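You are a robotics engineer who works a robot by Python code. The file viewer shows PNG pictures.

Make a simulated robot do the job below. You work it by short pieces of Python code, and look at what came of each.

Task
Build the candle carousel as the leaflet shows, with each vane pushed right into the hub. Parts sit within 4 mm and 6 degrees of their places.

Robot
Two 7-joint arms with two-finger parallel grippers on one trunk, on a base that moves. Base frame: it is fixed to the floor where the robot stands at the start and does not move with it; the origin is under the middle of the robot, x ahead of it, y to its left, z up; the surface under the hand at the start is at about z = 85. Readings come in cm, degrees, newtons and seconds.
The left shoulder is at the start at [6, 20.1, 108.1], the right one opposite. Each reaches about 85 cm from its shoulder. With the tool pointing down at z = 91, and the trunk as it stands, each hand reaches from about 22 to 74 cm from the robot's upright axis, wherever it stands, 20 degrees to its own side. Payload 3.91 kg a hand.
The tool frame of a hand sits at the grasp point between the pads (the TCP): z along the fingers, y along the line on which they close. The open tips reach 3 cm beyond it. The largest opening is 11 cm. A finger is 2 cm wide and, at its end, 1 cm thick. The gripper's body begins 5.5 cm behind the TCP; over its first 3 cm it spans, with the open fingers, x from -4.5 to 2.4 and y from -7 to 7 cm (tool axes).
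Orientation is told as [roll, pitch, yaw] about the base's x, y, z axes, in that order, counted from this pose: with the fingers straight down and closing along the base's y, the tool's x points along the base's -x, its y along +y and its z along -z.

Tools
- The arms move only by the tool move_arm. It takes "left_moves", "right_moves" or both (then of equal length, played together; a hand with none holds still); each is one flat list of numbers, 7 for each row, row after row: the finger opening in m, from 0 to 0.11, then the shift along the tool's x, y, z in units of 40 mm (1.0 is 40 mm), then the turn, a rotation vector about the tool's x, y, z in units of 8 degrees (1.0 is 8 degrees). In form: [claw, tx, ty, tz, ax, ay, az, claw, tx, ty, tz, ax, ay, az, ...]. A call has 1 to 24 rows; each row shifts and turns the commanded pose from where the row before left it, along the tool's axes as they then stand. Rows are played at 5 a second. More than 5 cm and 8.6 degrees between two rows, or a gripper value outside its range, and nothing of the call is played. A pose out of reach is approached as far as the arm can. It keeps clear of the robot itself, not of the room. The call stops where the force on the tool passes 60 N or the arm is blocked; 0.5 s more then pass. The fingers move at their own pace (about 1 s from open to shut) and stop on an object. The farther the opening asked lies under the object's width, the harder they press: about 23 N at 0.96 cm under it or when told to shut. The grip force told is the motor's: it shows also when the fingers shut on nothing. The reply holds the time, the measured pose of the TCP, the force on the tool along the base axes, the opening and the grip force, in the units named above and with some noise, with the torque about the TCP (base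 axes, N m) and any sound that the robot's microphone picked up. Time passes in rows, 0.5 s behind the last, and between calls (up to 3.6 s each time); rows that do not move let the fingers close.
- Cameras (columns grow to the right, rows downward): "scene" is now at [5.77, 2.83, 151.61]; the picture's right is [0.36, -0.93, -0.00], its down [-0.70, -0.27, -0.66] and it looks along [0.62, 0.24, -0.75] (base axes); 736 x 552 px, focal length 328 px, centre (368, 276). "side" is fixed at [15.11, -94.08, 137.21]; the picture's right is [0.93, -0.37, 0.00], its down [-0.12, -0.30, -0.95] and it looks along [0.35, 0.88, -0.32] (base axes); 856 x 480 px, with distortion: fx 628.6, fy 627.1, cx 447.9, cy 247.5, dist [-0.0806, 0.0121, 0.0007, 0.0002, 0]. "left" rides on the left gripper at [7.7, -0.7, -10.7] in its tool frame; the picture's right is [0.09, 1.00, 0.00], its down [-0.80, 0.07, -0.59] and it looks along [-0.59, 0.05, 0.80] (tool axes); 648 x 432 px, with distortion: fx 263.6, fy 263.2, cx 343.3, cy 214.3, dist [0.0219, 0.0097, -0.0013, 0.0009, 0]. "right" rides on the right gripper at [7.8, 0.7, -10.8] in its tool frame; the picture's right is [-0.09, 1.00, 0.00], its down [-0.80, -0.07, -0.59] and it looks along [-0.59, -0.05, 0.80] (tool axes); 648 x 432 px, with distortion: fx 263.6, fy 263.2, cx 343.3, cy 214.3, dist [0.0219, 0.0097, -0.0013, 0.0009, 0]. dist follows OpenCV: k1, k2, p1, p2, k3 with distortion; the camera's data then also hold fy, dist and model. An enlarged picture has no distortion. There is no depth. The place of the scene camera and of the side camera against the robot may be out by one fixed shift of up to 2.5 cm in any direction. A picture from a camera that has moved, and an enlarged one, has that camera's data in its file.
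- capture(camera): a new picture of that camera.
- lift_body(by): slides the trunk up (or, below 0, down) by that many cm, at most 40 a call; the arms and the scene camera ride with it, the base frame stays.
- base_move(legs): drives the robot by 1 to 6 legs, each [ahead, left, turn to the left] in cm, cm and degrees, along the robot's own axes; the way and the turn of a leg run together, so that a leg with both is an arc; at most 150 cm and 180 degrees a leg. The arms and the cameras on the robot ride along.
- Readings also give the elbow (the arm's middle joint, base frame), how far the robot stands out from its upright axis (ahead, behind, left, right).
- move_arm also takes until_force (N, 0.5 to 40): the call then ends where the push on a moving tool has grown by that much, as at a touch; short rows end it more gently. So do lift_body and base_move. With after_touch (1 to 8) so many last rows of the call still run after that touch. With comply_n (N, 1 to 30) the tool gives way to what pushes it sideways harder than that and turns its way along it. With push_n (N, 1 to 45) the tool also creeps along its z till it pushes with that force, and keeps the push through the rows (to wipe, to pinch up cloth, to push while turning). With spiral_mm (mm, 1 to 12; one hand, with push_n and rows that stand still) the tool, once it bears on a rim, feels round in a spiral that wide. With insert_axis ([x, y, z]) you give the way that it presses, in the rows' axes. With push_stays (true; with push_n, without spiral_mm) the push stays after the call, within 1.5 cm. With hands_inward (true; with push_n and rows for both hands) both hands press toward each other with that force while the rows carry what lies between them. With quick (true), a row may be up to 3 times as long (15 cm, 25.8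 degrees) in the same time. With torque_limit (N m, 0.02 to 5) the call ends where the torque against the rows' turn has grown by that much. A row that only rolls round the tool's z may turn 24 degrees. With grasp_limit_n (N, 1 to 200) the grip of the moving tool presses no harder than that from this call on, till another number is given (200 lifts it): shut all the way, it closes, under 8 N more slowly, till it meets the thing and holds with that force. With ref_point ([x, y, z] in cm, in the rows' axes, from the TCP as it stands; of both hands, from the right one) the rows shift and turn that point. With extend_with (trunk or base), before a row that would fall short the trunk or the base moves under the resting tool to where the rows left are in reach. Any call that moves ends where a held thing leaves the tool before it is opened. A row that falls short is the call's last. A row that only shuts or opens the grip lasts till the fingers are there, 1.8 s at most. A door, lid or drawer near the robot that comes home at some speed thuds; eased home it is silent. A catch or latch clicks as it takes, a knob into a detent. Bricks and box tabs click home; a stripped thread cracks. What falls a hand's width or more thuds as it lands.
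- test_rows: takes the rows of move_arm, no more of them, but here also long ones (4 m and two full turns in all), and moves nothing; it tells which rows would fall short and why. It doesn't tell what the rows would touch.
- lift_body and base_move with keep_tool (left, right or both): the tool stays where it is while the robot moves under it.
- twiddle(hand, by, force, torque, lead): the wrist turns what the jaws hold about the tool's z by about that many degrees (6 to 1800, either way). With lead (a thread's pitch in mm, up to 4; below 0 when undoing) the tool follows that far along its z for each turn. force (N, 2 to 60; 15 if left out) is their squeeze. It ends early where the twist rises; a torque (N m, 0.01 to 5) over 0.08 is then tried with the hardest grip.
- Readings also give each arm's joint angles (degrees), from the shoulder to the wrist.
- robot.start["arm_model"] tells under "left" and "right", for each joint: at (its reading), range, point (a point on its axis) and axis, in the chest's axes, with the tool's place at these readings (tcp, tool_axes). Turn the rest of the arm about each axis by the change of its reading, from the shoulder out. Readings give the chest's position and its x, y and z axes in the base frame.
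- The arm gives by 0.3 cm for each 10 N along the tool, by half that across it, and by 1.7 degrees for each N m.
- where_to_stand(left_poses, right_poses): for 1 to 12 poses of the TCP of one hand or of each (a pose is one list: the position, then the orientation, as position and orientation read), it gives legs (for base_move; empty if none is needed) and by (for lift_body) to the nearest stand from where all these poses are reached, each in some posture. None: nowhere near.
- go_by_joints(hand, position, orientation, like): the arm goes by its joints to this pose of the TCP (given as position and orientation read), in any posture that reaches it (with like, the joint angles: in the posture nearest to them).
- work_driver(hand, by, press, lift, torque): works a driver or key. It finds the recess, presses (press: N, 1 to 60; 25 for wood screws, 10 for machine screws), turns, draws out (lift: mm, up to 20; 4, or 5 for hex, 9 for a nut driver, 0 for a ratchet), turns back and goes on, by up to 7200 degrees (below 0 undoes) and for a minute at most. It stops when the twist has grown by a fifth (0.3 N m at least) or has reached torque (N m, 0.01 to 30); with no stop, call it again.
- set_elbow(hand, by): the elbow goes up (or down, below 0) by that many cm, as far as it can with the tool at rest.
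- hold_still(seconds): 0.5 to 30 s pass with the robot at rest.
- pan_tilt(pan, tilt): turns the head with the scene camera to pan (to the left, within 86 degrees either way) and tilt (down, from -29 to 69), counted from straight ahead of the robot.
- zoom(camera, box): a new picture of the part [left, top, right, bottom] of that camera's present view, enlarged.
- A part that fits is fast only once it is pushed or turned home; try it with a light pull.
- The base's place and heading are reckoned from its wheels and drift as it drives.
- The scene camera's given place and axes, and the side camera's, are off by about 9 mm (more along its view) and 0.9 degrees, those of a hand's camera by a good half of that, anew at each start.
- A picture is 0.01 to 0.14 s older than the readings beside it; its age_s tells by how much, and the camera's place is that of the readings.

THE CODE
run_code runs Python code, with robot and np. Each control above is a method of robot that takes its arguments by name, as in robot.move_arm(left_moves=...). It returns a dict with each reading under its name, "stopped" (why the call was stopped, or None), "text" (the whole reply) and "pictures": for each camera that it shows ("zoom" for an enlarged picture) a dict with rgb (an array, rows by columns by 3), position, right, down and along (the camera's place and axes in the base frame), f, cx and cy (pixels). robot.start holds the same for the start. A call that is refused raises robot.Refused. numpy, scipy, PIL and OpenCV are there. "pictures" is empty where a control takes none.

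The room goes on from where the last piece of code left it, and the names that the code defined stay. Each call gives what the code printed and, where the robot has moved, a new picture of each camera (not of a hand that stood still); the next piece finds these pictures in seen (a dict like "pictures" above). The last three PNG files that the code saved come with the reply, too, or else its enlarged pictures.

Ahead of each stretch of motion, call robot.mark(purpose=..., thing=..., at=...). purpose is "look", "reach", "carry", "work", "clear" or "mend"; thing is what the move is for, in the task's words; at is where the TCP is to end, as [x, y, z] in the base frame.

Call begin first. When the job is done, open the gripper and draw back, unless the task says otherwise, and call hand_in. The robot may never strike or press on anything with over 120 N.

Request:
begin()

```text
The code runs in /workdir/runs/start0.
t: 0.0
left_position: [34.36, 34.81, 117.64]
left_orientation: [0.1, 0.0, -0.1]
left_force: [0.0, 0.5, -0.2]
left_moment: [-0.03, 0.01, -0.01]
left_grip_width: 10.99
left_grasp_force: 0.1
left_joint angles: [6.8, -2.8, -1.9, 94.3, -19.8, 85.8, -7.7]
left_elbow: [4.48, 31.54, 140.0]
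right_position: [37.31, -2.69, 112.65]
right_orientation: [0.1, -0.1, 0.1]
right_force: [-0.7, -0.8, 0.8]
right_moment: [0.02, -0.02, -0.03]
right_grip_width: 10.98
right_grasp_force: 0.1
right_joint angles: [-41.3, 23.2, -3.5, 94.1, -14.8, 76.2, 43.2]
right_elbow: [16.2, -22.47, 140.25]
trunk travel left (down, up): [-52.5, 6.5]
robot x, y, heading: [0.04, -0.11, -0.1]
stands out: [42.6, 28.8, 41.9, 30.5]
chest position: [-0.53, -0.67, 108.35]
chest axes: [[1.0, 0.0, 0.0054], [0.0, 1.0, 0.006], [-0.0054, -0.006, 1.0]]
head pan, tilt: [21.3, 48.8]
at 0 s; pictures: scene, right, left, side
```

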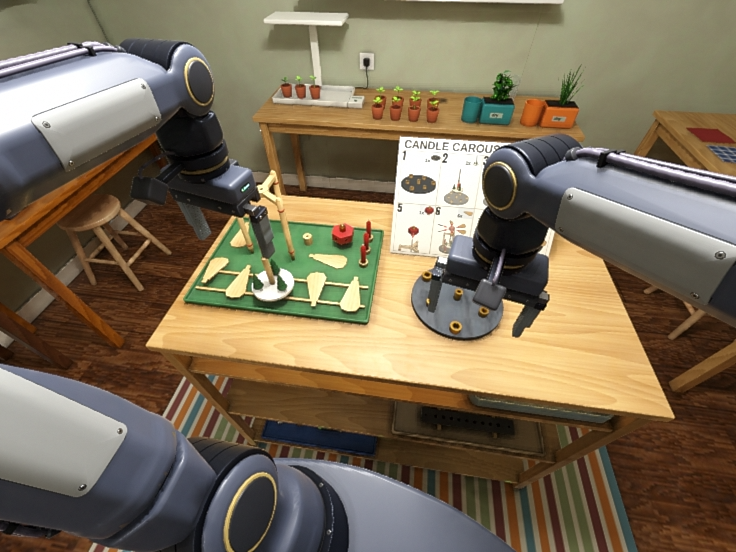

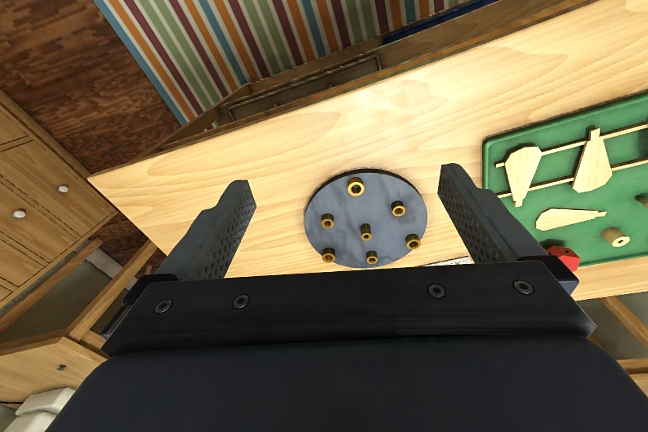

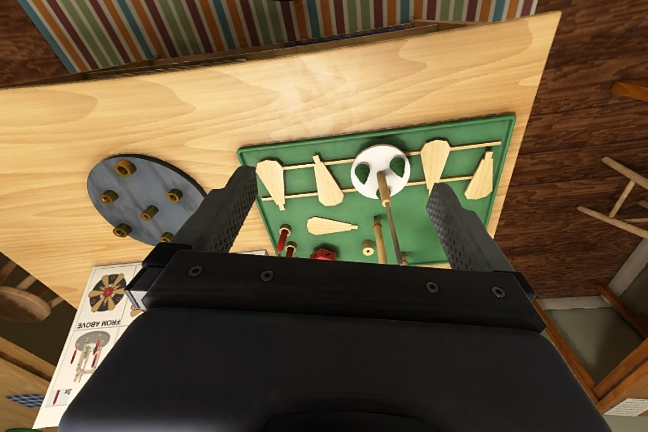

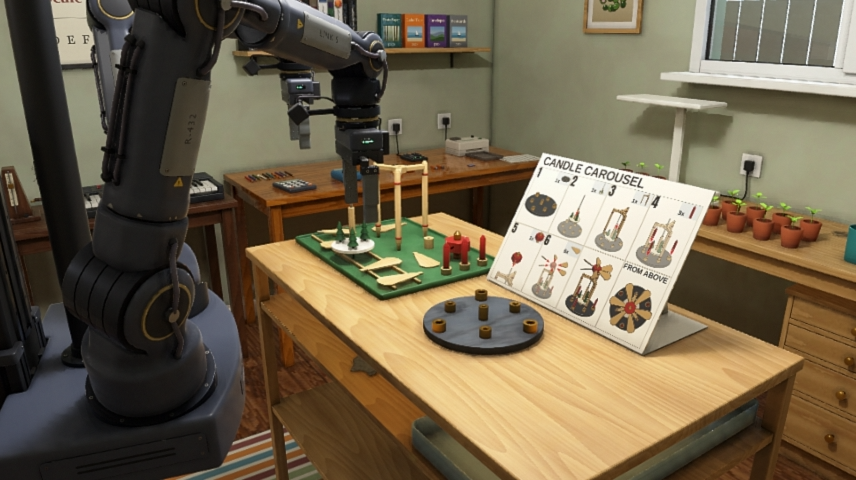

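```python
import numpy as np, cv2
from PIL import Image
def save(rgb,name):
    Image.fromarray(np.asarray(rgb).astype(np.uint8)).save(name)
print(robot.start.keys())
z=robot.zoom(camera="side",box=[480,140,730,365]); 
p=z["pictures"]["zoom"]; print({k:(v if k!='rgb' else v.shape) for k,v in p.items()})
save(p["rgb"],"a1.png")
z=robot.zoom(camera="side",box=[285,150,505,305]); save(z["pictures"]["zoom"]["rgb"],"a2.png")
z=robot.zoom(camera="scene",box=[175,160,395,330]); save(z["pictures"]["zoom"]["rgb"],"a3.png")
print(robot.start["arm_model"])
```

```text
dict_keys(['stopped', 'text', 't', 'left_position', 'left_orientation', 'left_force', 'left_moment', 'left_grip_width', 'left_grasp_force', 'left_joint angles', 'left_elbow', 'right_position', 'right_orientation', 'right_force', 'right_moment', 'right_grip_width', 'right_grasp_force', 'right_joint angles', 'right_elbow', 'trunk travel left (down, up)', 'robot x, y, heading', 'stands out', 'chest position', 'chest axes', 'head pan, tilt', 'pictures', 'arm_model'])
{'position': array([ 15.11, -94.08, 137.21]), 'right': array([ 0.9294, -0.369 ,  0.    ]), 'down': array([-0.1172, -0.2953, -0.9482]), 'along': array([ 0.3498,  0.8813, -0.3177]), 'f': 1310.3, 'cx': 94.9, 'cy': 229.1, 'age_s': 0.028, 'rgb': (479, 856, 3)}
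{'left': {'at': [6.82, -2.78, -1.92, 94.31, -19.76, 85.84, -7.7], 'range': [[-129.0, 129.0], [-84.0, 118.0], [-147.0, 147.0], [2.0, 152.0], [-164.0, 164.0], [-115.0, 115.0], [-172.0, 172.0]], 'point': [[6.5, 15.18, -15.52], [6.58, 20.79, -0.43], [6.15, 24.26, 9.08], [5.13, 32.37, 31.29], [14.99, 33.7, 30.45], [35.94, 36.52, 28.69], [35.87, 36.45, 21.69]], 'axis': [[0.0051, 0.3485, 0.9373], [-0.1206, 0.9307, -0.3454], [0.0431, -0.3427, -0.9385], [-0.1538, 0.9259, -0.3452], [-0.9876, -0.133, 0.0833], [-0.1342, 0.9909, -0.0087], [0.0096, 0.0101, 0.9999]], 'slides': [False, False, False, False, False, False, False], 'tcp': [35.74, 36.31, 8.19], 'tool_axes': [[-1.0, -0.0001, 0.0096], [-0.0002, 0.9999, -0.0101], [-0.0096, -0.0101, -0.9999]]}, 'right': {'at': [-41.28, 23.18, -3.51, 94.1, -14.82, 76.2, 43.24], 'range': [[-129.0, 129.0], [-84.0, 118.0], [-147.0, 147.0], [2.0, 152.0], [-164.0, 164.0], [-115.0, 115.0], [-172.0, 172.0]], 'point': [[6.5, -14.07, -15.34], [6.58, -19.5, -0.19], [9.64, -20.16, 9.45], [16.76, -21.71, 31.96], [23.8, -15.1, 29.44], [38.77, -1.06, 24.08], [38.7, -1.13, 17.08]], 'axis': [[-0.0051, 0.3373, -0.9414], [-0.6584, 0.7074, 0.257], [0.3009, -0.0656, 0.9514], [-0.6149, 0.7492, 0.2461], [0.7056, 0.662, -0.2526], [-0.6845, 0.729, -0.0014], [-0.0097, -0.011, -0.9999]], 'slides': [False, False, False, False, False, False, False], 'tcp': [38.57, -1.28, 3.58], 'tool_axes': [[-1.0, 0.0009, 0.0096], [0.0008, 0.9999, -0.011], [-0.0097, -0.011, -0.9999]]}}
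at 0 s; pictures: a1.png, a2.png, a3.png
```

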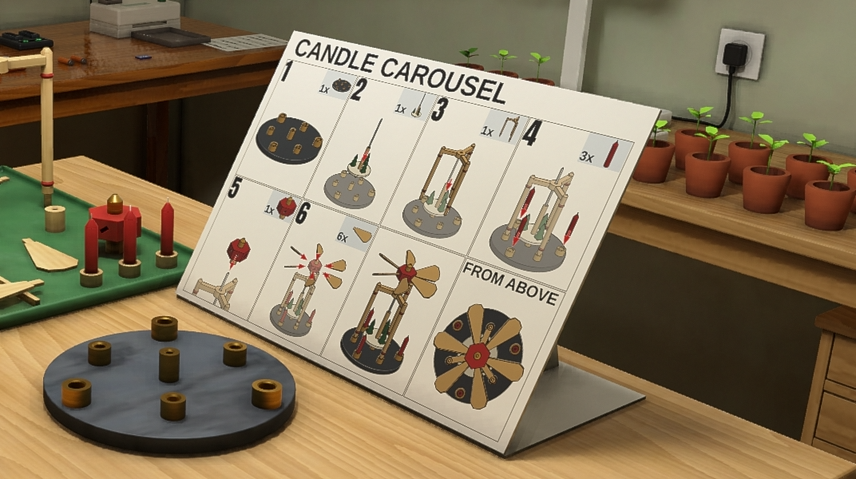

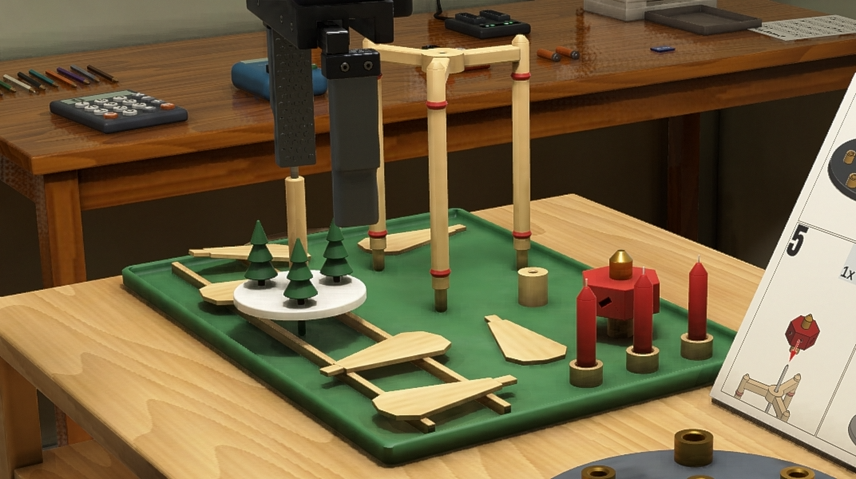

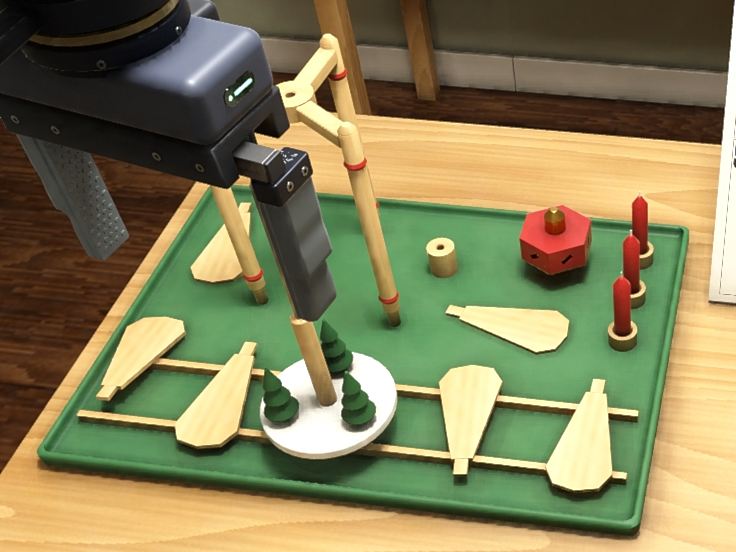

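```python
z=robot.zoom(camera="side",box=[510,155,640,255]); save(z["pictures"]["zoom"]["rgb"],"a1.png")
z=robot.zoom(camera="side",box=[480,215,610,315]); save(z["pictures"]["zoom"]["rgb"],"a2.png")
z=robot.zoom(camera="side",box=[560,245,690,350]); save(z["pictures"]["zoom"]["rgb"],"a3.png")
```

```text
at 0 s; pictures: a1.png, a2.png, a3.png
```

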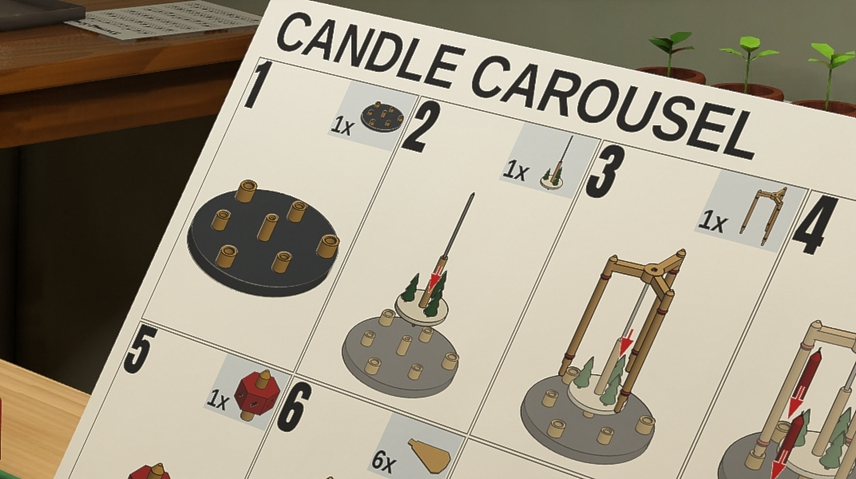

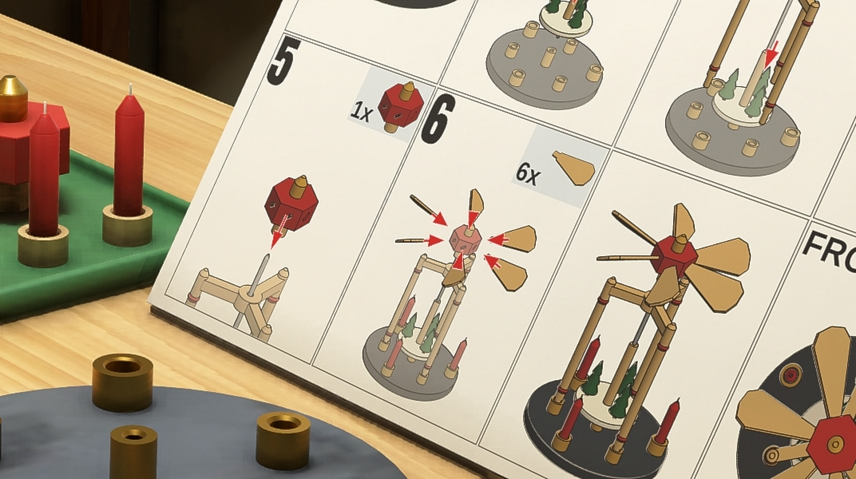

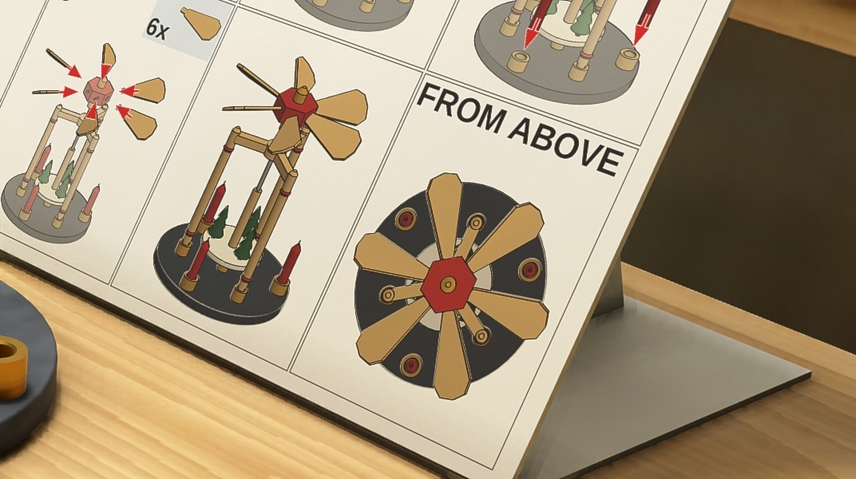

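```python
z=robot.zoom(camera="side",box=[590,180,720,280]); save(z["pictures"]["zoom"]["rgb"],"a1.png")
z=robot.zoom(camera="scene",box=[385,135,505,225]); save(z["pictures"]["zoom"]["rgb"],"a2.png")
z=robot.zoom(camera="scene",box=[380,190,500,280]); save(z["pictures"]["zoom"]["rgb"],"a3.png")
```

```text
at 0 s; pictures: a1.png, a2.png, a3.png
```

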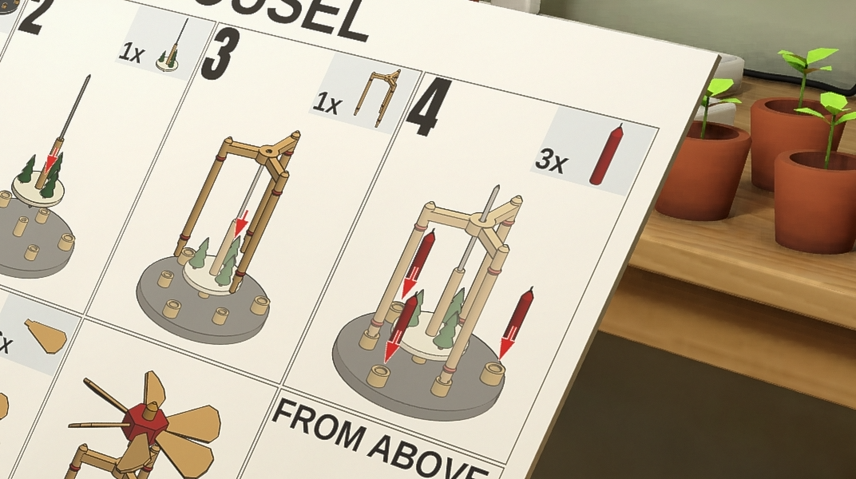

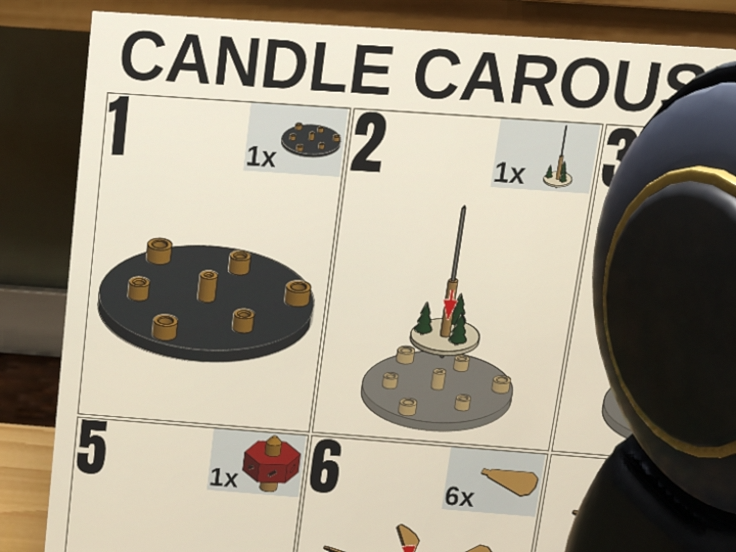

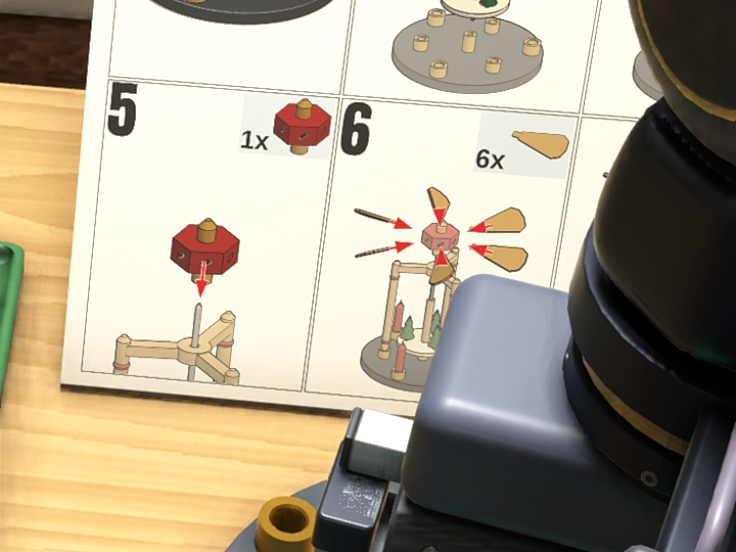

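```python
Z={}
def zoom(cam,box,name=None,key=None):
    z=robot.zoom(camera=cam,box=list(box)); p=z["pictures"]["zoom"]
    if name: save(p["rgb"],name)
    if key: Z[key]=p
    return p
for c,p in robot.start["pictures"].items():
    print(c,{k:(v if k!='rgb' else v.shape) for k,v in p.items()})
p=zoom("right",[280,160,460,280],"a1.png","r_base0");print({k:(v if k!='rgb' else v.shape) for k,v in p.items()})
p=zoom("left",[235,130,445,270],"a2.png","l_tray0")
p=zoom("left",[335,110,545,270],"a3.png","l_tray1")
```

```text
scene {'position': array([  5.77,   2.83, 151.61]), 'right': array([ 0.3628, -0.9319, -0.0036]), 'down': array([-0.6981, -0.2692, -0.6635]), 'along': array([ 0.6173,  0.2433, -0.7482]), 'f': 327.8, 'cx': 368.0, 'cy': 276.0, 'age_s': 0.013, 'rgb': (552, 736, 3)}
right {'position': array([ 29.45,  -2.02, 123.36]), 'right': array([0.0879, 0.9961, 0.0018]), 'down': array([ 0.8006, -0.0718,  0.5949]), 'along': array([ 0.5927, -0.0508, -0.8039]), 'f': 263.6, 'cx': 343.3, 'cy': 214.3, 'fy': 263.2, 'dist': array([ 0.0219,  0.0097, -0.0013,  0.0009,  0.    ]), 'model': 'radial', 'age_s': 0.039, 'rgb': (432, 648, 3)}
left {'position': array([ 26.96,  34.13, 128.34]), 'right': array([-0.0868,  0.9962,  0.0022]), 'down': array([0.8   , 0.0683, 0.596 ]), 'along': array([ 0.5936,  0.0536, -0.803 ]), 'f': 263.6, 'cx': 343.3, 'cy': 214.3, 'fy': 263.2, 'dist': array([ 0.0219,  0.0097, -0.0013,  0.0009,  0.    ]), 'model': 'radial', 'age_s': 0.048, 'rgb': (432, 648, 3)}
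side {'position': array([ 15.11, -94.08, 137.21]), 'right': array([ 0.9294, -0.369 ,  0.    ]), 'down': array([-0.1172, -0.2953, -0.9482]), 'along': array([ 0.3498,  0.8813, -0.3177]), 'f': 628.6, 'cx': 447.9, 'cy': 247.5, 'fy': 627.1, 'dist': array([-0.0806,  0.0121,  0.0007,  0.0002,  0.    ]), 'model': 'radial', 'age_s': 0.028, 'rgb': (480, 856, 3)}
{'position': array([ 29.45,  -2.02, 123.36]), 'right': array([0.0879, 0.9961, 0.0018]), 'down': array([ 0.8006, -0.0718,  0.5949]), 'along': array([ 0.5927, -0.0508, -0.8039]), 'f': 952.7, 'cx': 228.6, 'cy': 197.3, 'age_s': 0.039, 'rgb': (436, 648, 3)}
at 0 s; pictures: a1.png, a2.png, a3.png
```

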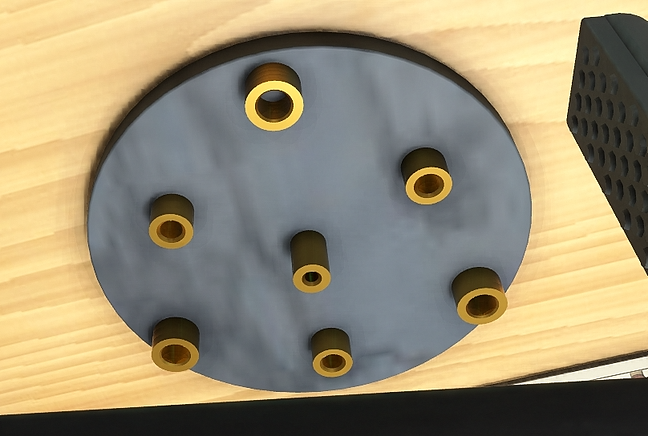

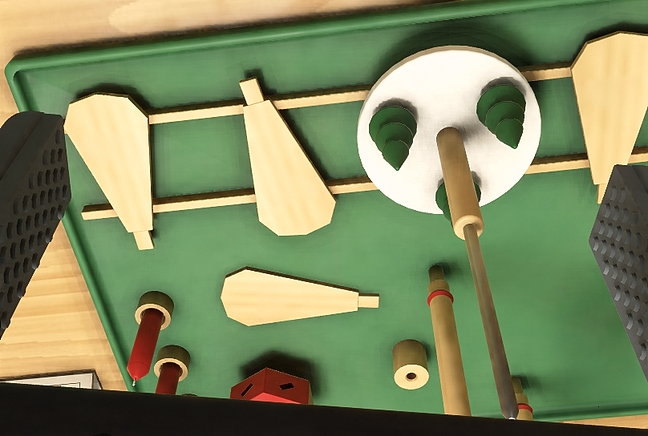

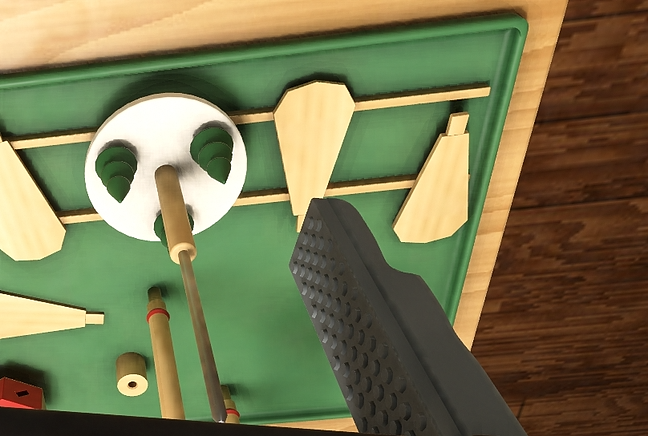

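```python
p=zoom("side",[310,205,410,275],"a1.png","s_sp0")
p=zoom("side",[410,220,500,285],"a2.png","s_hub0")
p=zoom("side",[335,150,455,260],"a3.png","s_fr0")
```

```text
at 0 s; pictures: a1.png, a2.png, a3.png
```

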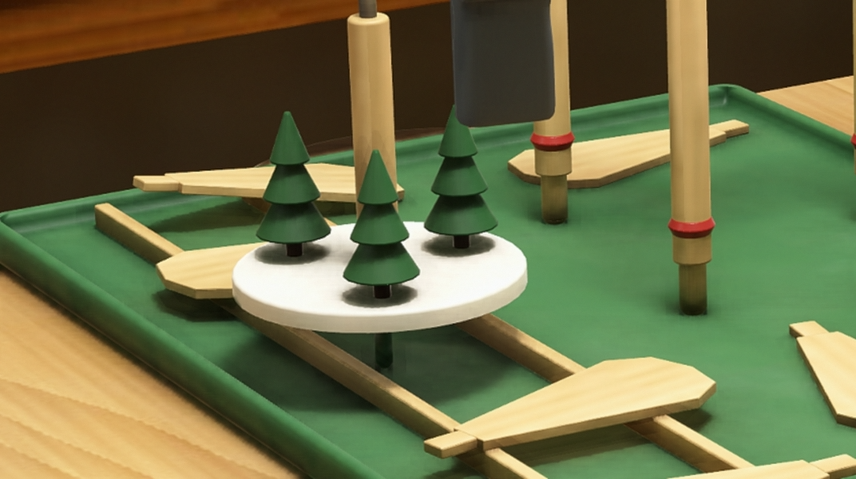

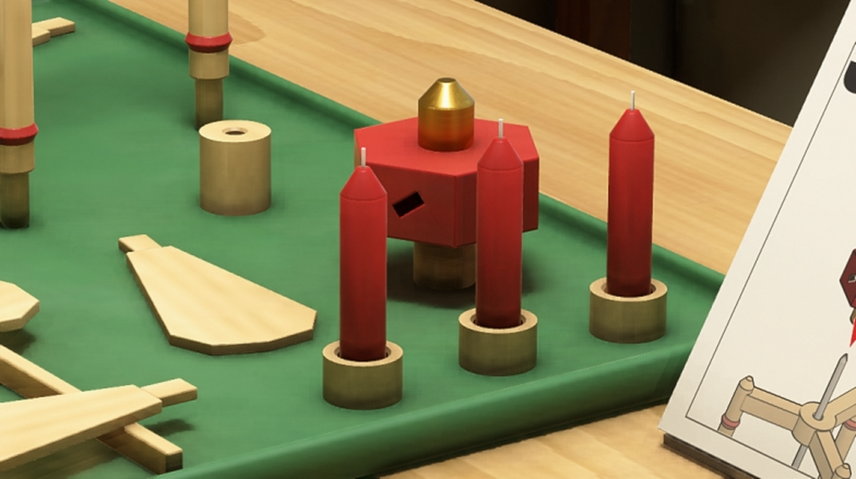

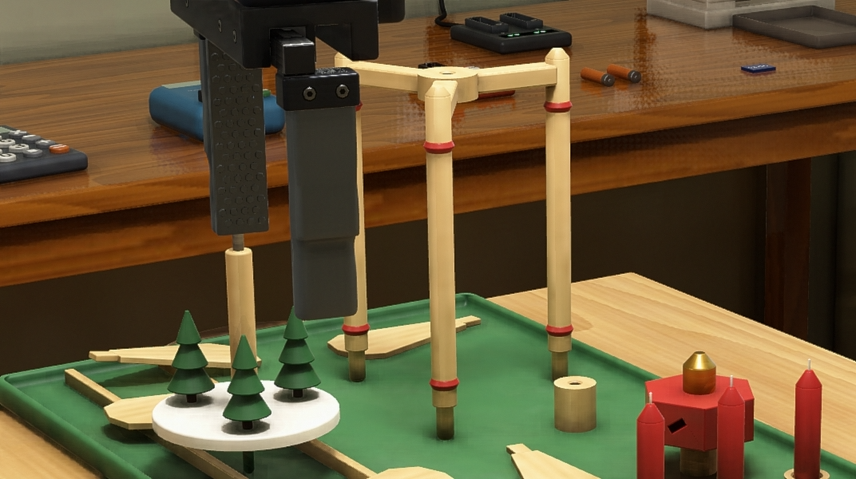

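```python
p=zoom("scene",[190,230,310,320],"a1.png","c_sp0")
p=zoom("scene",[295,205,395,280],"a2.png","c_hub0")
p=zoom("scene",[215,160,335,270],"a3.png","c_fr0")
```

```text
at 0 s; pictures: a1.png, a2.png, a3.png
```

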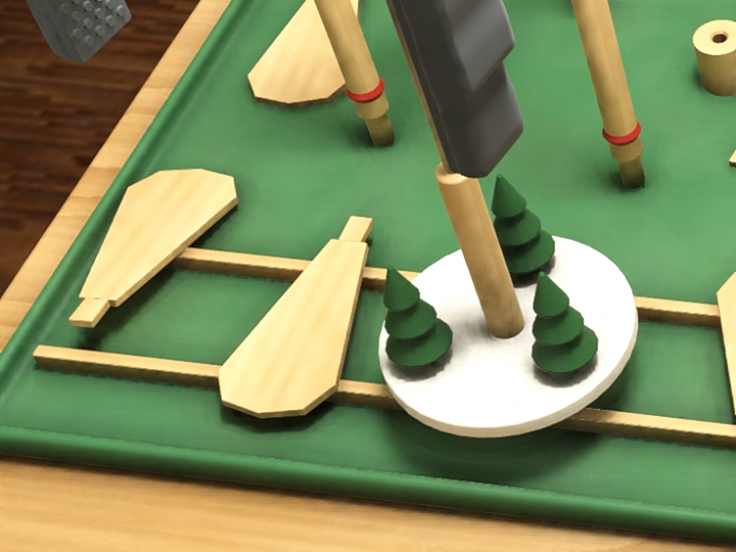

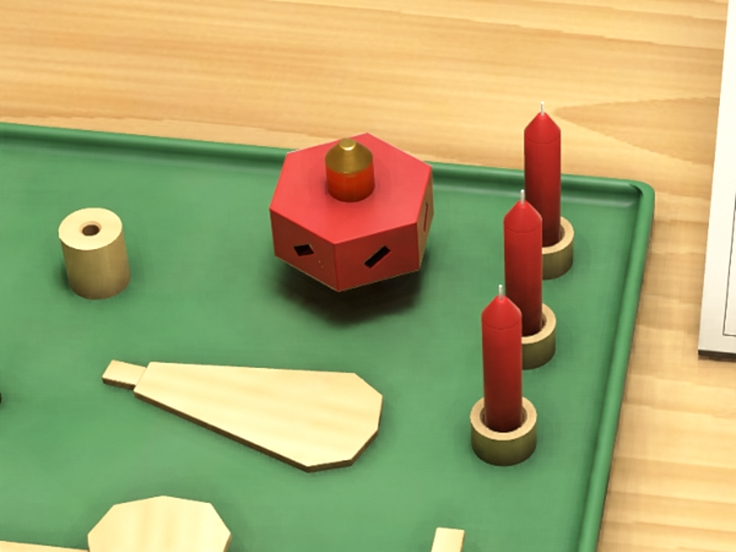

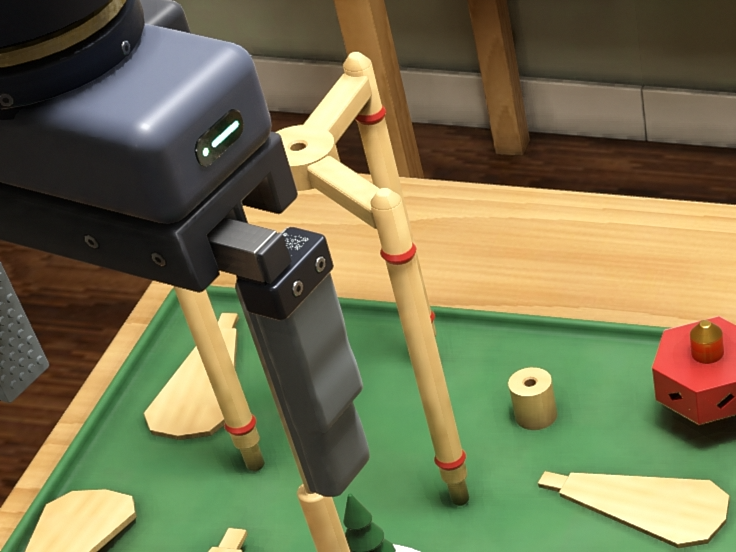

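```python
p=zoom("side",[415,280,555,360],"a1.png","s_base0")
p=zoom("scene",[400,260,520,350],"a2.png","c_base0")
p=zoom("left",[75,145,225,255],"a3.png","l_base0")
for k in ["s_base0","c_base0","l_base0"]: print(Z[k]['f'],Z[k]['cx'],Z[k]['cy'],Z[k]['rgb'].shape,Z[k]['position'],Z[k]['along'])
```

```text
3733.7 206.4 -193.6 (479, 856, 3) [ 15.11 -94.08 137.21] [ 0.3498  0.8813 -0.3177]
2010.3 -196.3 98.1 (552, 736, 3) [  5.77   2.83 151.61] [ 0.6173  0.2433 -0.7482]
1050.0 1077.8 274.3 (436, 648, 3) [ 26.96  34.13 128.34] [ 0.5936  0.0536 -0.803 ]
at 0 s; pictures: a1.png, a2.png, a3.png
```

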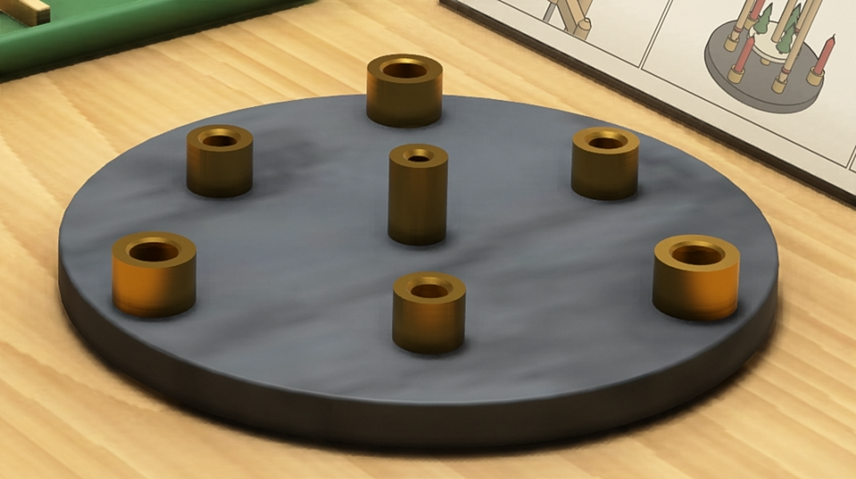

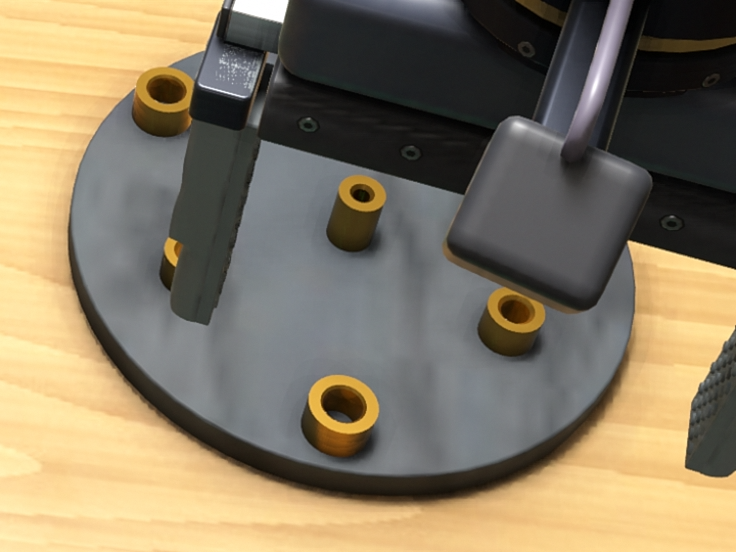

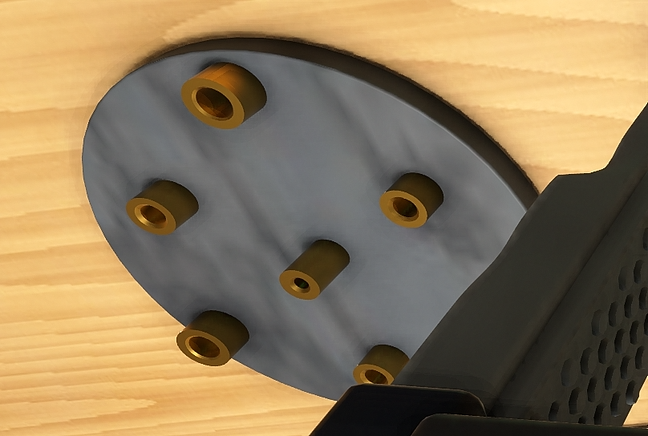

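```python
from scipy.spatial.transform import Rotation as Rot
from scipy.optimize import least_squares
np.set_printoptions(precision=2,suppress=True,linewidth=160)
A_=np.array
R0=np.diag([-1.,1,-1])
def Rtool(rpy): return Rot.from_euler('xyz',rpy,degrees=True).as_matrix()@R0
def rpy_of(R): return Rot.from_matrix(R@R0.T).as_euler('xyz',degrees=True)
last=robot.start
CAMOF={'r':'right','l':'left','s':'side','c':'scene'}
CORR={c:np.zeros(6) for c in CAMOF.values()}
def campose(p,cam,corr=None):
    corr=CORR[cam] if corr is None else corr
    R=np.stack([p['right'],p['down'],p['along']],1); u,s,vt=np.linalg.svd(R); R=u@vt
    return A_(p['position'])+R@corr[:3], R@Rot.from_rotvec(np.radians(corr[3:])).as_matrix()
def projp(p,cam,X,corr=None):
    C,R=campose(p,cam,corr); q=(np.atleast_2d(X)-C)@R
    x=q[:,0]/q[:,2]; y=q[:,1]/q[:,2]
    if 'dist' in p:
        k1,k2,p1,p2,k3=p['dist']; r2=x*x+y*y; d=1+k1*r2+k2*r2**2+k3*r2**3
        x,y=x*d+2*p1*x*y+p2*(r2+2*x*x), y*d+p1*(r2+2*y*y)+2*p2*x*y
    return np.stack([p['f']*x+p['cx'],p.get('fy',p['f'])*y+p['cy']],1)
def proj(key,X): return projp(Z[key],CAMOF[key[0]],X)
def ray(key,uv):
    p=Z[key]; C,R=campose(p,CAMOF[key[0]])
    if 'dist' in p:
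        K=A_([[p['f'],0,p['cx']],[0,p['fy'],p['cy']],[0,0,1]])
        x,y=cv2.undistortPoints(A_([[uv]],float),K,A_(p['dist']))[0,0]
    else: x,y=(uv[0]-p['cx'])/p['f'],(uv[1]-p['cy'])/p['f']
    d=R@A_([x,y,1]); return C,d/np.linalg.norm(d)
def onz(key,uv,z):
    C,d=ray(key,uv); return C+d*(z-C[2])/d[2]
def tri(obs,verbose=False):
    M=np.zeros((3,3)); b=np.zeros(3); rs=[ray(k,uv) for k,uv in obs.items()]
    for C,d in rs:
        P=np.eye(3)-np.outer(d,d); M+=P; b+=P@C
    X=np.linalg.solve(M,b)
    if verbose: print(X,[round(float(np.linalg.norm(np.cross(X-C,d))),3) for C,d in rs])
    return X
OBS={
'A':{'r_base0':(274,106),'s_base0':(154,248),'c_base0':(343.5,401),'l_base0':(213,103)},
'B':{'r_base0':(428.5,185),'s_base0':(220,137),'l_base0':(404,208)},
'C':{'r_base0':(482,306),'s_base0':(404.5,68),'c_base0':(165,88)},
'D':{'r_base0':(332,362),'s_base0':(605.5,139.5),'l_base0':(373,374)},
'E':{'r_base0':(175,355),'s_base0':(697,251),'l_base0':(202,347)},
'F':{'r_base0':(171,230),'s_base0':(429,287),'c_base0':(516,308),'l_base0':(150,215)},
'O':{'r_base0':(311.5,277),'s_base0':(418.5,155),'c_base0':(362,192),'l_base0':(299.5,284)},
'W':{'s_hub0':(235,131),'c_hub0':(91,229),'l_tray0':(411,377),'l_tray1':(132,385)},
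'Ht':{'s_hub0':(446,80),'c_hub0':(348,144)},
'c1':{'s_hub0':(363.5,148),'c_hub0':(500.5,286),'l_tray0':(134,385)},
'c2':{'s_hub0':(501,120),'c_hub0':(522,190)},
'c3':{'s_hub0':(632.5,92),'c_hub0':(542,103)},
't1':{'s_sp0':(287,111),'c_sp0':(390,267),'l_tray1':(223,184)},
't2':{'s_sp0':(376,149),'c_sp0':(543,272),'l_tray1':(116,202)},
't3':{'s_sp0':(454,105),'c_sp0':(499,175)},
'sl':{'s_sp0':(368,18),'c_sp0':(455,174),'l_tray1':(183,254)},
'fh':{'s_fr0':(447,72),'c_fr0':(298,146)},
'p1':{'s_fr0':(439,82),'c_fr0':(385,194)},
'p2':{'s_fr0':(557,49),'c_fr0':(357,57)},
}
for n,o in OBS.items(): print(n,end=' '); tri(o,True)
PTS={}
def bundle(extra=None,verbose=True):
    names=list(OBS); cams=list(CORR)
    x0=np.concatenate([np.concatenate([CORR[c] for c in cams])]+[tri(OBS[n]) for n in names])
    sig={'right':(.35,.35),'left':(.35,.35),'side':(1.5,.6),'scene':(1.5,.6)}
    def res(x):
        cr={c:x[6*i:6*i+6] for i,c in enumerate(cams)}; P={n:x[24+3*i:27+3*i] for i,n in enumerate(names)}
        r=[]
        for c in cams: r+=list(cr[c][:3]/sig[c][0])+list(cr[c][3:]/sig[c][1])
        for n in names:
            for k,uv in OBS[n].items():
                r+=list((projp(Z[k],CAMOF[k[0]],P[n],cr[CAMOF[k[0]]])[0]-uv)/1.2)
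        if extra: r+=list(extra(P,cr))
        return A_(r)
    s=least_squares(res,x0,loss='soft_l1',f_scale=2.)
    for i,c in enumerate(cams): CORR[c]=s.x[6*i:6*i+6]
    for i,n in enumerate(names): PTS[n]=s.x[24+3*i:27+3*i]
    if verbose:
        for c in cams: print(c,CORR[c])
        for n in names: print(n,PTS[n],{k:np.round(proj(k,PTS[n])[0]-uv,1).tolist() for k,uv in OBS[n].items()})
    return s
def ex(P,cr):
    return [(P['A'][2]-P['C'][2])/.02,(P['A'][2]-P['E'][2])/.02,(P['B'][2]-P['D'][2])/.02,(P['B'][2]-P['F'][2])/.02,(P['c1'][2]-P['c3'][2])/.05]
s=bundle(ex)
for n in 'ABCDEF':
    d=PTS[n]-PTS['O']; print(n,np.hypot(*d[:2]).round(2),np.degrees(np.arctan2(d[1],d[0])).round(1),d[2].round(2))
```

```text
A [50.43 -0.78 89.26] [1.149, 0.784, 0.142, 0.905]
B [55.11  5.73 89.29] [1.064, 0.905, 0.851]
C [62.46  8.38 89.92] [1.088, 0.562, 0.824]
D [66.01  1.05 89.18] [0.921, 1.089, 0.98]
E [64.86 -6.94 89.12] [0.93, 1.037, 0.989]
F [56.78 -6.01 89.18] [1.071, 0.828, 0.25, 0.97]
O [59.38  0.38 90.22] [1.163, 0.873, 0.347, 0.866]
W [63.71 42.68 90.87] [0.681, 0.926, 0.418, 0.445]
Ht [68.46 34.89 94.27] [0.33, 0.33]
c1 [61.8  25.89 95.36] [0.63, 0.303, 0.637]
c2 [67.19 27.46 95.3 ] [0.294, 0.294]
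c3 [72.05 28.57 95.29] [0.303, 0.303]
t1 [42.75 43.92 97.3 ] [0.289, 0.956, 0.722]
t2 [44.5  38.79 97.16] [0.345, 0.779, 0.521]
t3 [48.57 44.18 96.51] [0.332, 0.332]
sl [ 45.02  41.8  100.72] [0.444, 0.854, 0.532]
fh [ 59.79  51.42 107.04] [0.406, 0.406]
p1 [ 57.2   44.81 107.81] [0.518, 0.518]
p2 [ 66.74  52.37 107.69] [0.403, 0.403]
right [ 0.07  0.19  0.38  0.13 -0.06  0.13]
left [ 0.06 -0.12 -0.81 -0.   -0.23 -0.45]
side [ 0.03  2.46  0.49 -0.03  0.51  0.11]
scene [ 1.7   0.49  2.01 -0.2   0.    0.71]
A [51.12 -1.85 87.78] {'r_base0': [0.3, 0.3], 's_base0': [0.1, 0.1], 'c_base0': [-0.4, 0.5], 'l_base0': [-0.5, 0.4]}
B [55.98  4.92 87.76] {'r_base0': [0.0, 0.4], 's_base0': [-0.3, 0.3], 'l_base0': [-0.0, 0.2]}
C [63.72  7.85 87.78] {'r_base0': [0.0, -0.4], 's_base0': [0.0, -0.4], 'c_base0': [0.2, -0.1]}
D [67.05  0.2  87.76] {'r_base0': [-0.3, -0.5], 's_base0': [-0.5, 0.6], 'l_base0': [0.1, 2.3]}
E [65.74 -7.99 87.78] {'r_base0': [-0.1, -0.5], 's_base0': [0.3, -0.1], 'l_base0': [0.3, -0.4]}
F [57.49 -7.15 87.76] {'r_base0': [0.0, 0.2], 's_base0': [-0.1, -0.3], 'c_base0': [0.4, 0.0], 'l_base0': [0.3, -0.3]}
O [60.19 -0.68 88.75] {'r_base0': [-0.1, 0.5], 's_base0': [0.1, 0.0], 'c_base0': [-0.3, -0.1], 'l_base0': [-0.1, -0.7]}
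W [65.93 42.86 88.12] {'s_hub0': [-0.1, 0.1], 'c_hub0': [-0.0, -0.4], 'l_tray0': [-0.2, -0.3], 'l_tray1': [0.0, 0.1]}
Ht [69.5  33.37 92.18] {'s_hub0': [-0.1, 0.1], 'c_hub0': [0.0, -0.1]}
c1 [63.28 24.89 93.21] {'s_hub0': [0.2, 0.2], 'c_hub0': [-0.7, -0.5], 'l_tray0': [-1.0, -0.6]}
c2 [68.14 25.95 93.21] {'s_hub0': [0.3, -0.4], 'c_hub0': [-0.2, 0.6]}
c3 [72.96 27.   93.21] {'s_hub0': [0.0, -0.1], 'c_hub0': [-0.0, 0.1]}
t1 [44.4  44.24 94.35] {'s_sp0': [0.1, -0.3], 'c_sp0': [0.5, 0.1], 'l_tray1': [0.7, -0.4]}
t2 [46.1  38.69 94.37] {'s_sp0': [-0.1, -0.6], 'c_sp0': [1.1, 1.2], 'l_tray1': [1.6, 0.6]}
t3 [49.92 43.02 94.31] {'s_sp0': [0.8, -0.7], 'c_sp0': [-0.3, 1.2]}
sl [46.8  41.97 97.89] {'s_sp0': [-0.6, 1.0], 'c_sp0': [-0.4, -1.9], 'l_tray1': [-0.9, -0.4]}
fh [ 61.08  49.91 104.94] {'s_fr0': [0.3, -0.4], 'c_fr0': [-0.1, 0.4]}
p1 [ 58.42  43.32 105.69] {'s_fr0': [-1.3, 1.7], 'c_fr0': [0.4, -1.8]}
p2 [ 67.95  50.71 105.62] {'s_fr0': [0.2, -0.3], 'c_fr0': [-0.1, 0.3]}
A 9.14 -172.6 -0.97
B 7.0 127.0 -0.99
C 9.23 67.5 -0.97
D 6.92 7.3 -0.99
E 9.18 -52.8 -0.97
F 7.01 -112.7 -0.99
at 0 s; pictures: none, as the robot has not moved
```

```python
def zat(key,uv,xy):
    C,d=ray(key,uv); t=((A_(xy[:2])-C[:2])@d[:2])/(d[:2]@d[:2]); X=C+t*d
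    return X
def scale(key,X):
    C,R=campose(Z[key],CAMOF[key[0]]); return ((A_(X)-C)@R[:,2])/Z[key]['f']
sp=A_([46.8,41.98])
print('pin bottom',zat('s_sp0',(385,366),sp),'disc top',zat('s_sp0',(380,268),sp),'scale',scale('s_sp0',[*sp,90]))
print('tip',zat('l_tray1',(222,420),sp),zat('l_tray0',(511,418),sp))
print('disc dia',(527-233)*scale('s_sp0',[*sp,90]),'sleeve',43*scale('s_sp0',[*sp,95]),'shaft',17*scale('s_sp0',[*sp,95]))
sc=scale('s_base0',PTS['O']);print('base dia',(778-59)*sc,'O od',59*sc,'O chamfer',32*sc,'O id',21*sc)
sc=scale('s_base0',PTS['F']);print('F od',73*sc,'ch',48*sc,'id',36*sc)
sc=scale('s_base0',PTS['A']);print('A od',84*sc,'ch',60*sc,'id',49*sc)
print('O foot',zat('s_base0',(417.5,234),PTS['O']))
print('frame pin bottom',zat('s_fr0',(445,437),PTS['p1']),'shoulder',zat('s_fr0',(445,404),PTS['p1']),'sc',scale('s_fr0',PTS['p1']))
print('candle', zat('s_hub0',(363,166),PTS['c1']),zat('s_hub0',(363,196),PTS['c1']),zat('s_hub0',(363,352),PTS['c1']),zat('s_hub0',(363,398),PTS['c1']),46*scale('s_hub0',PTS['c1']))
print('hub top',zat('s_hub0',(446,144),PTS['Ht']),'bottom',zat('s_hub0',(444,281),PTS['Ht']),'knob',55*scale('s_hub0',PTS['Ht']),'sc',scale('s_hub0',PTS['Ht']))
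print('W foot',zat('s_hub0',(235,204),PTS['W']))
p=zoom("side",[440,225,480,265],"a1.png","s_hub1")
p=zoom("scene",[322,213,362,253],"a2.png","c_hub1")
p=zoom("side",[380,220,440,260],"a3.png","s_fr1")
```

```text
pin bottom [46.81 41.98 85.58] disc top [46.81 41.98 89.12] scale 0.034012375601083035
tip [ 46.77  42.07 109.47] [ 46.79  42.   109.54]
disc dia 9.999638426718413 sleeve 1.446520849752606 shaft 0.5718803359487047
base dia 21.771782125209974 O od 1.7865579212620146 O chamfer 0.9689805674641435 O id 0.6358934973983442
F od 2.086738865503196 ch 1.372102267728129 id 1.0290767007960968
A od 2.4542643785765748 ch 1.7530459846975535 id 1.4316542208363354
O foot [60.2  -0.68 86.13]
frame pin bottom [58.34 43.35 85.69] shoulder [58.38 43.33 87.63] sc 0.05359740806301734
candle [63.26 24.9  92.67] [63.26 24.9  91.74] [63.26 24.9  86.85] [63.26 24.9  85.39] 1.3468854170853595
hub top [69.51 33.37 90.07] bottom [69.48 33.38 85.47] knob 1.7295337153942305 sc 0.03144606755262237
W foot [65.91 42.86 85.56]
at 0 s; pictures: a1.png, a2.png, a3.png
```

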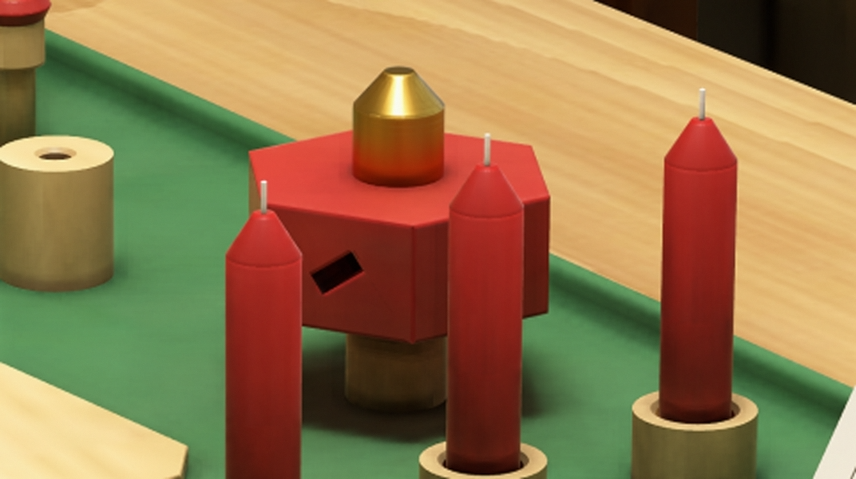

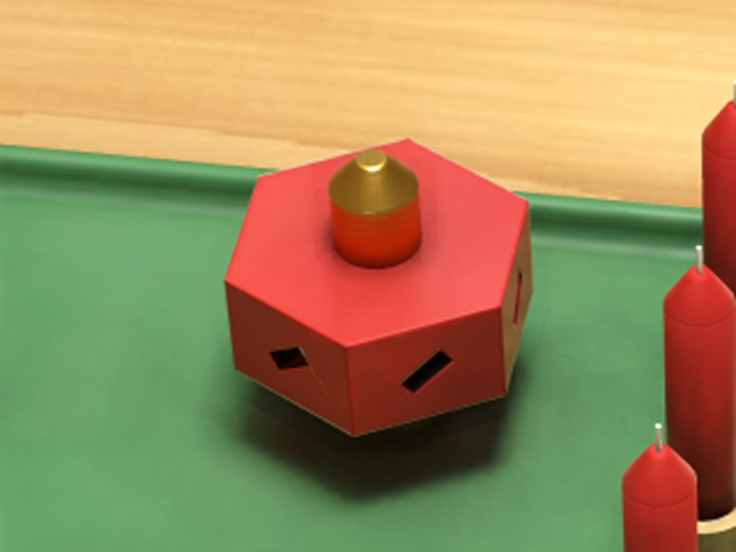

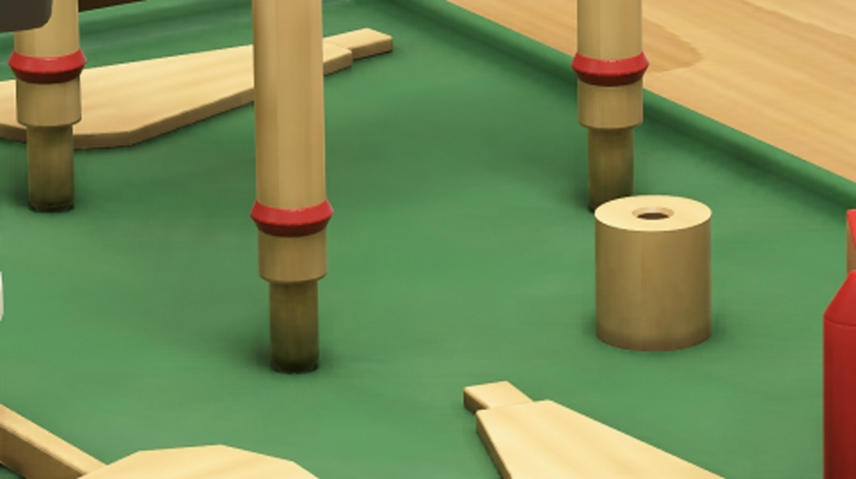

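```python
p=zoom("side",[325,205,385,245],"a1.png","s_sp1")
p=zoom("side",[290,215,350,255],"a2.png","s_v0")
p=zoom("side",[345,240,445,300],"a3.png","s_v1")
```

```text
at 0 s; pictures: a1.png, a2.png, a3.png
```

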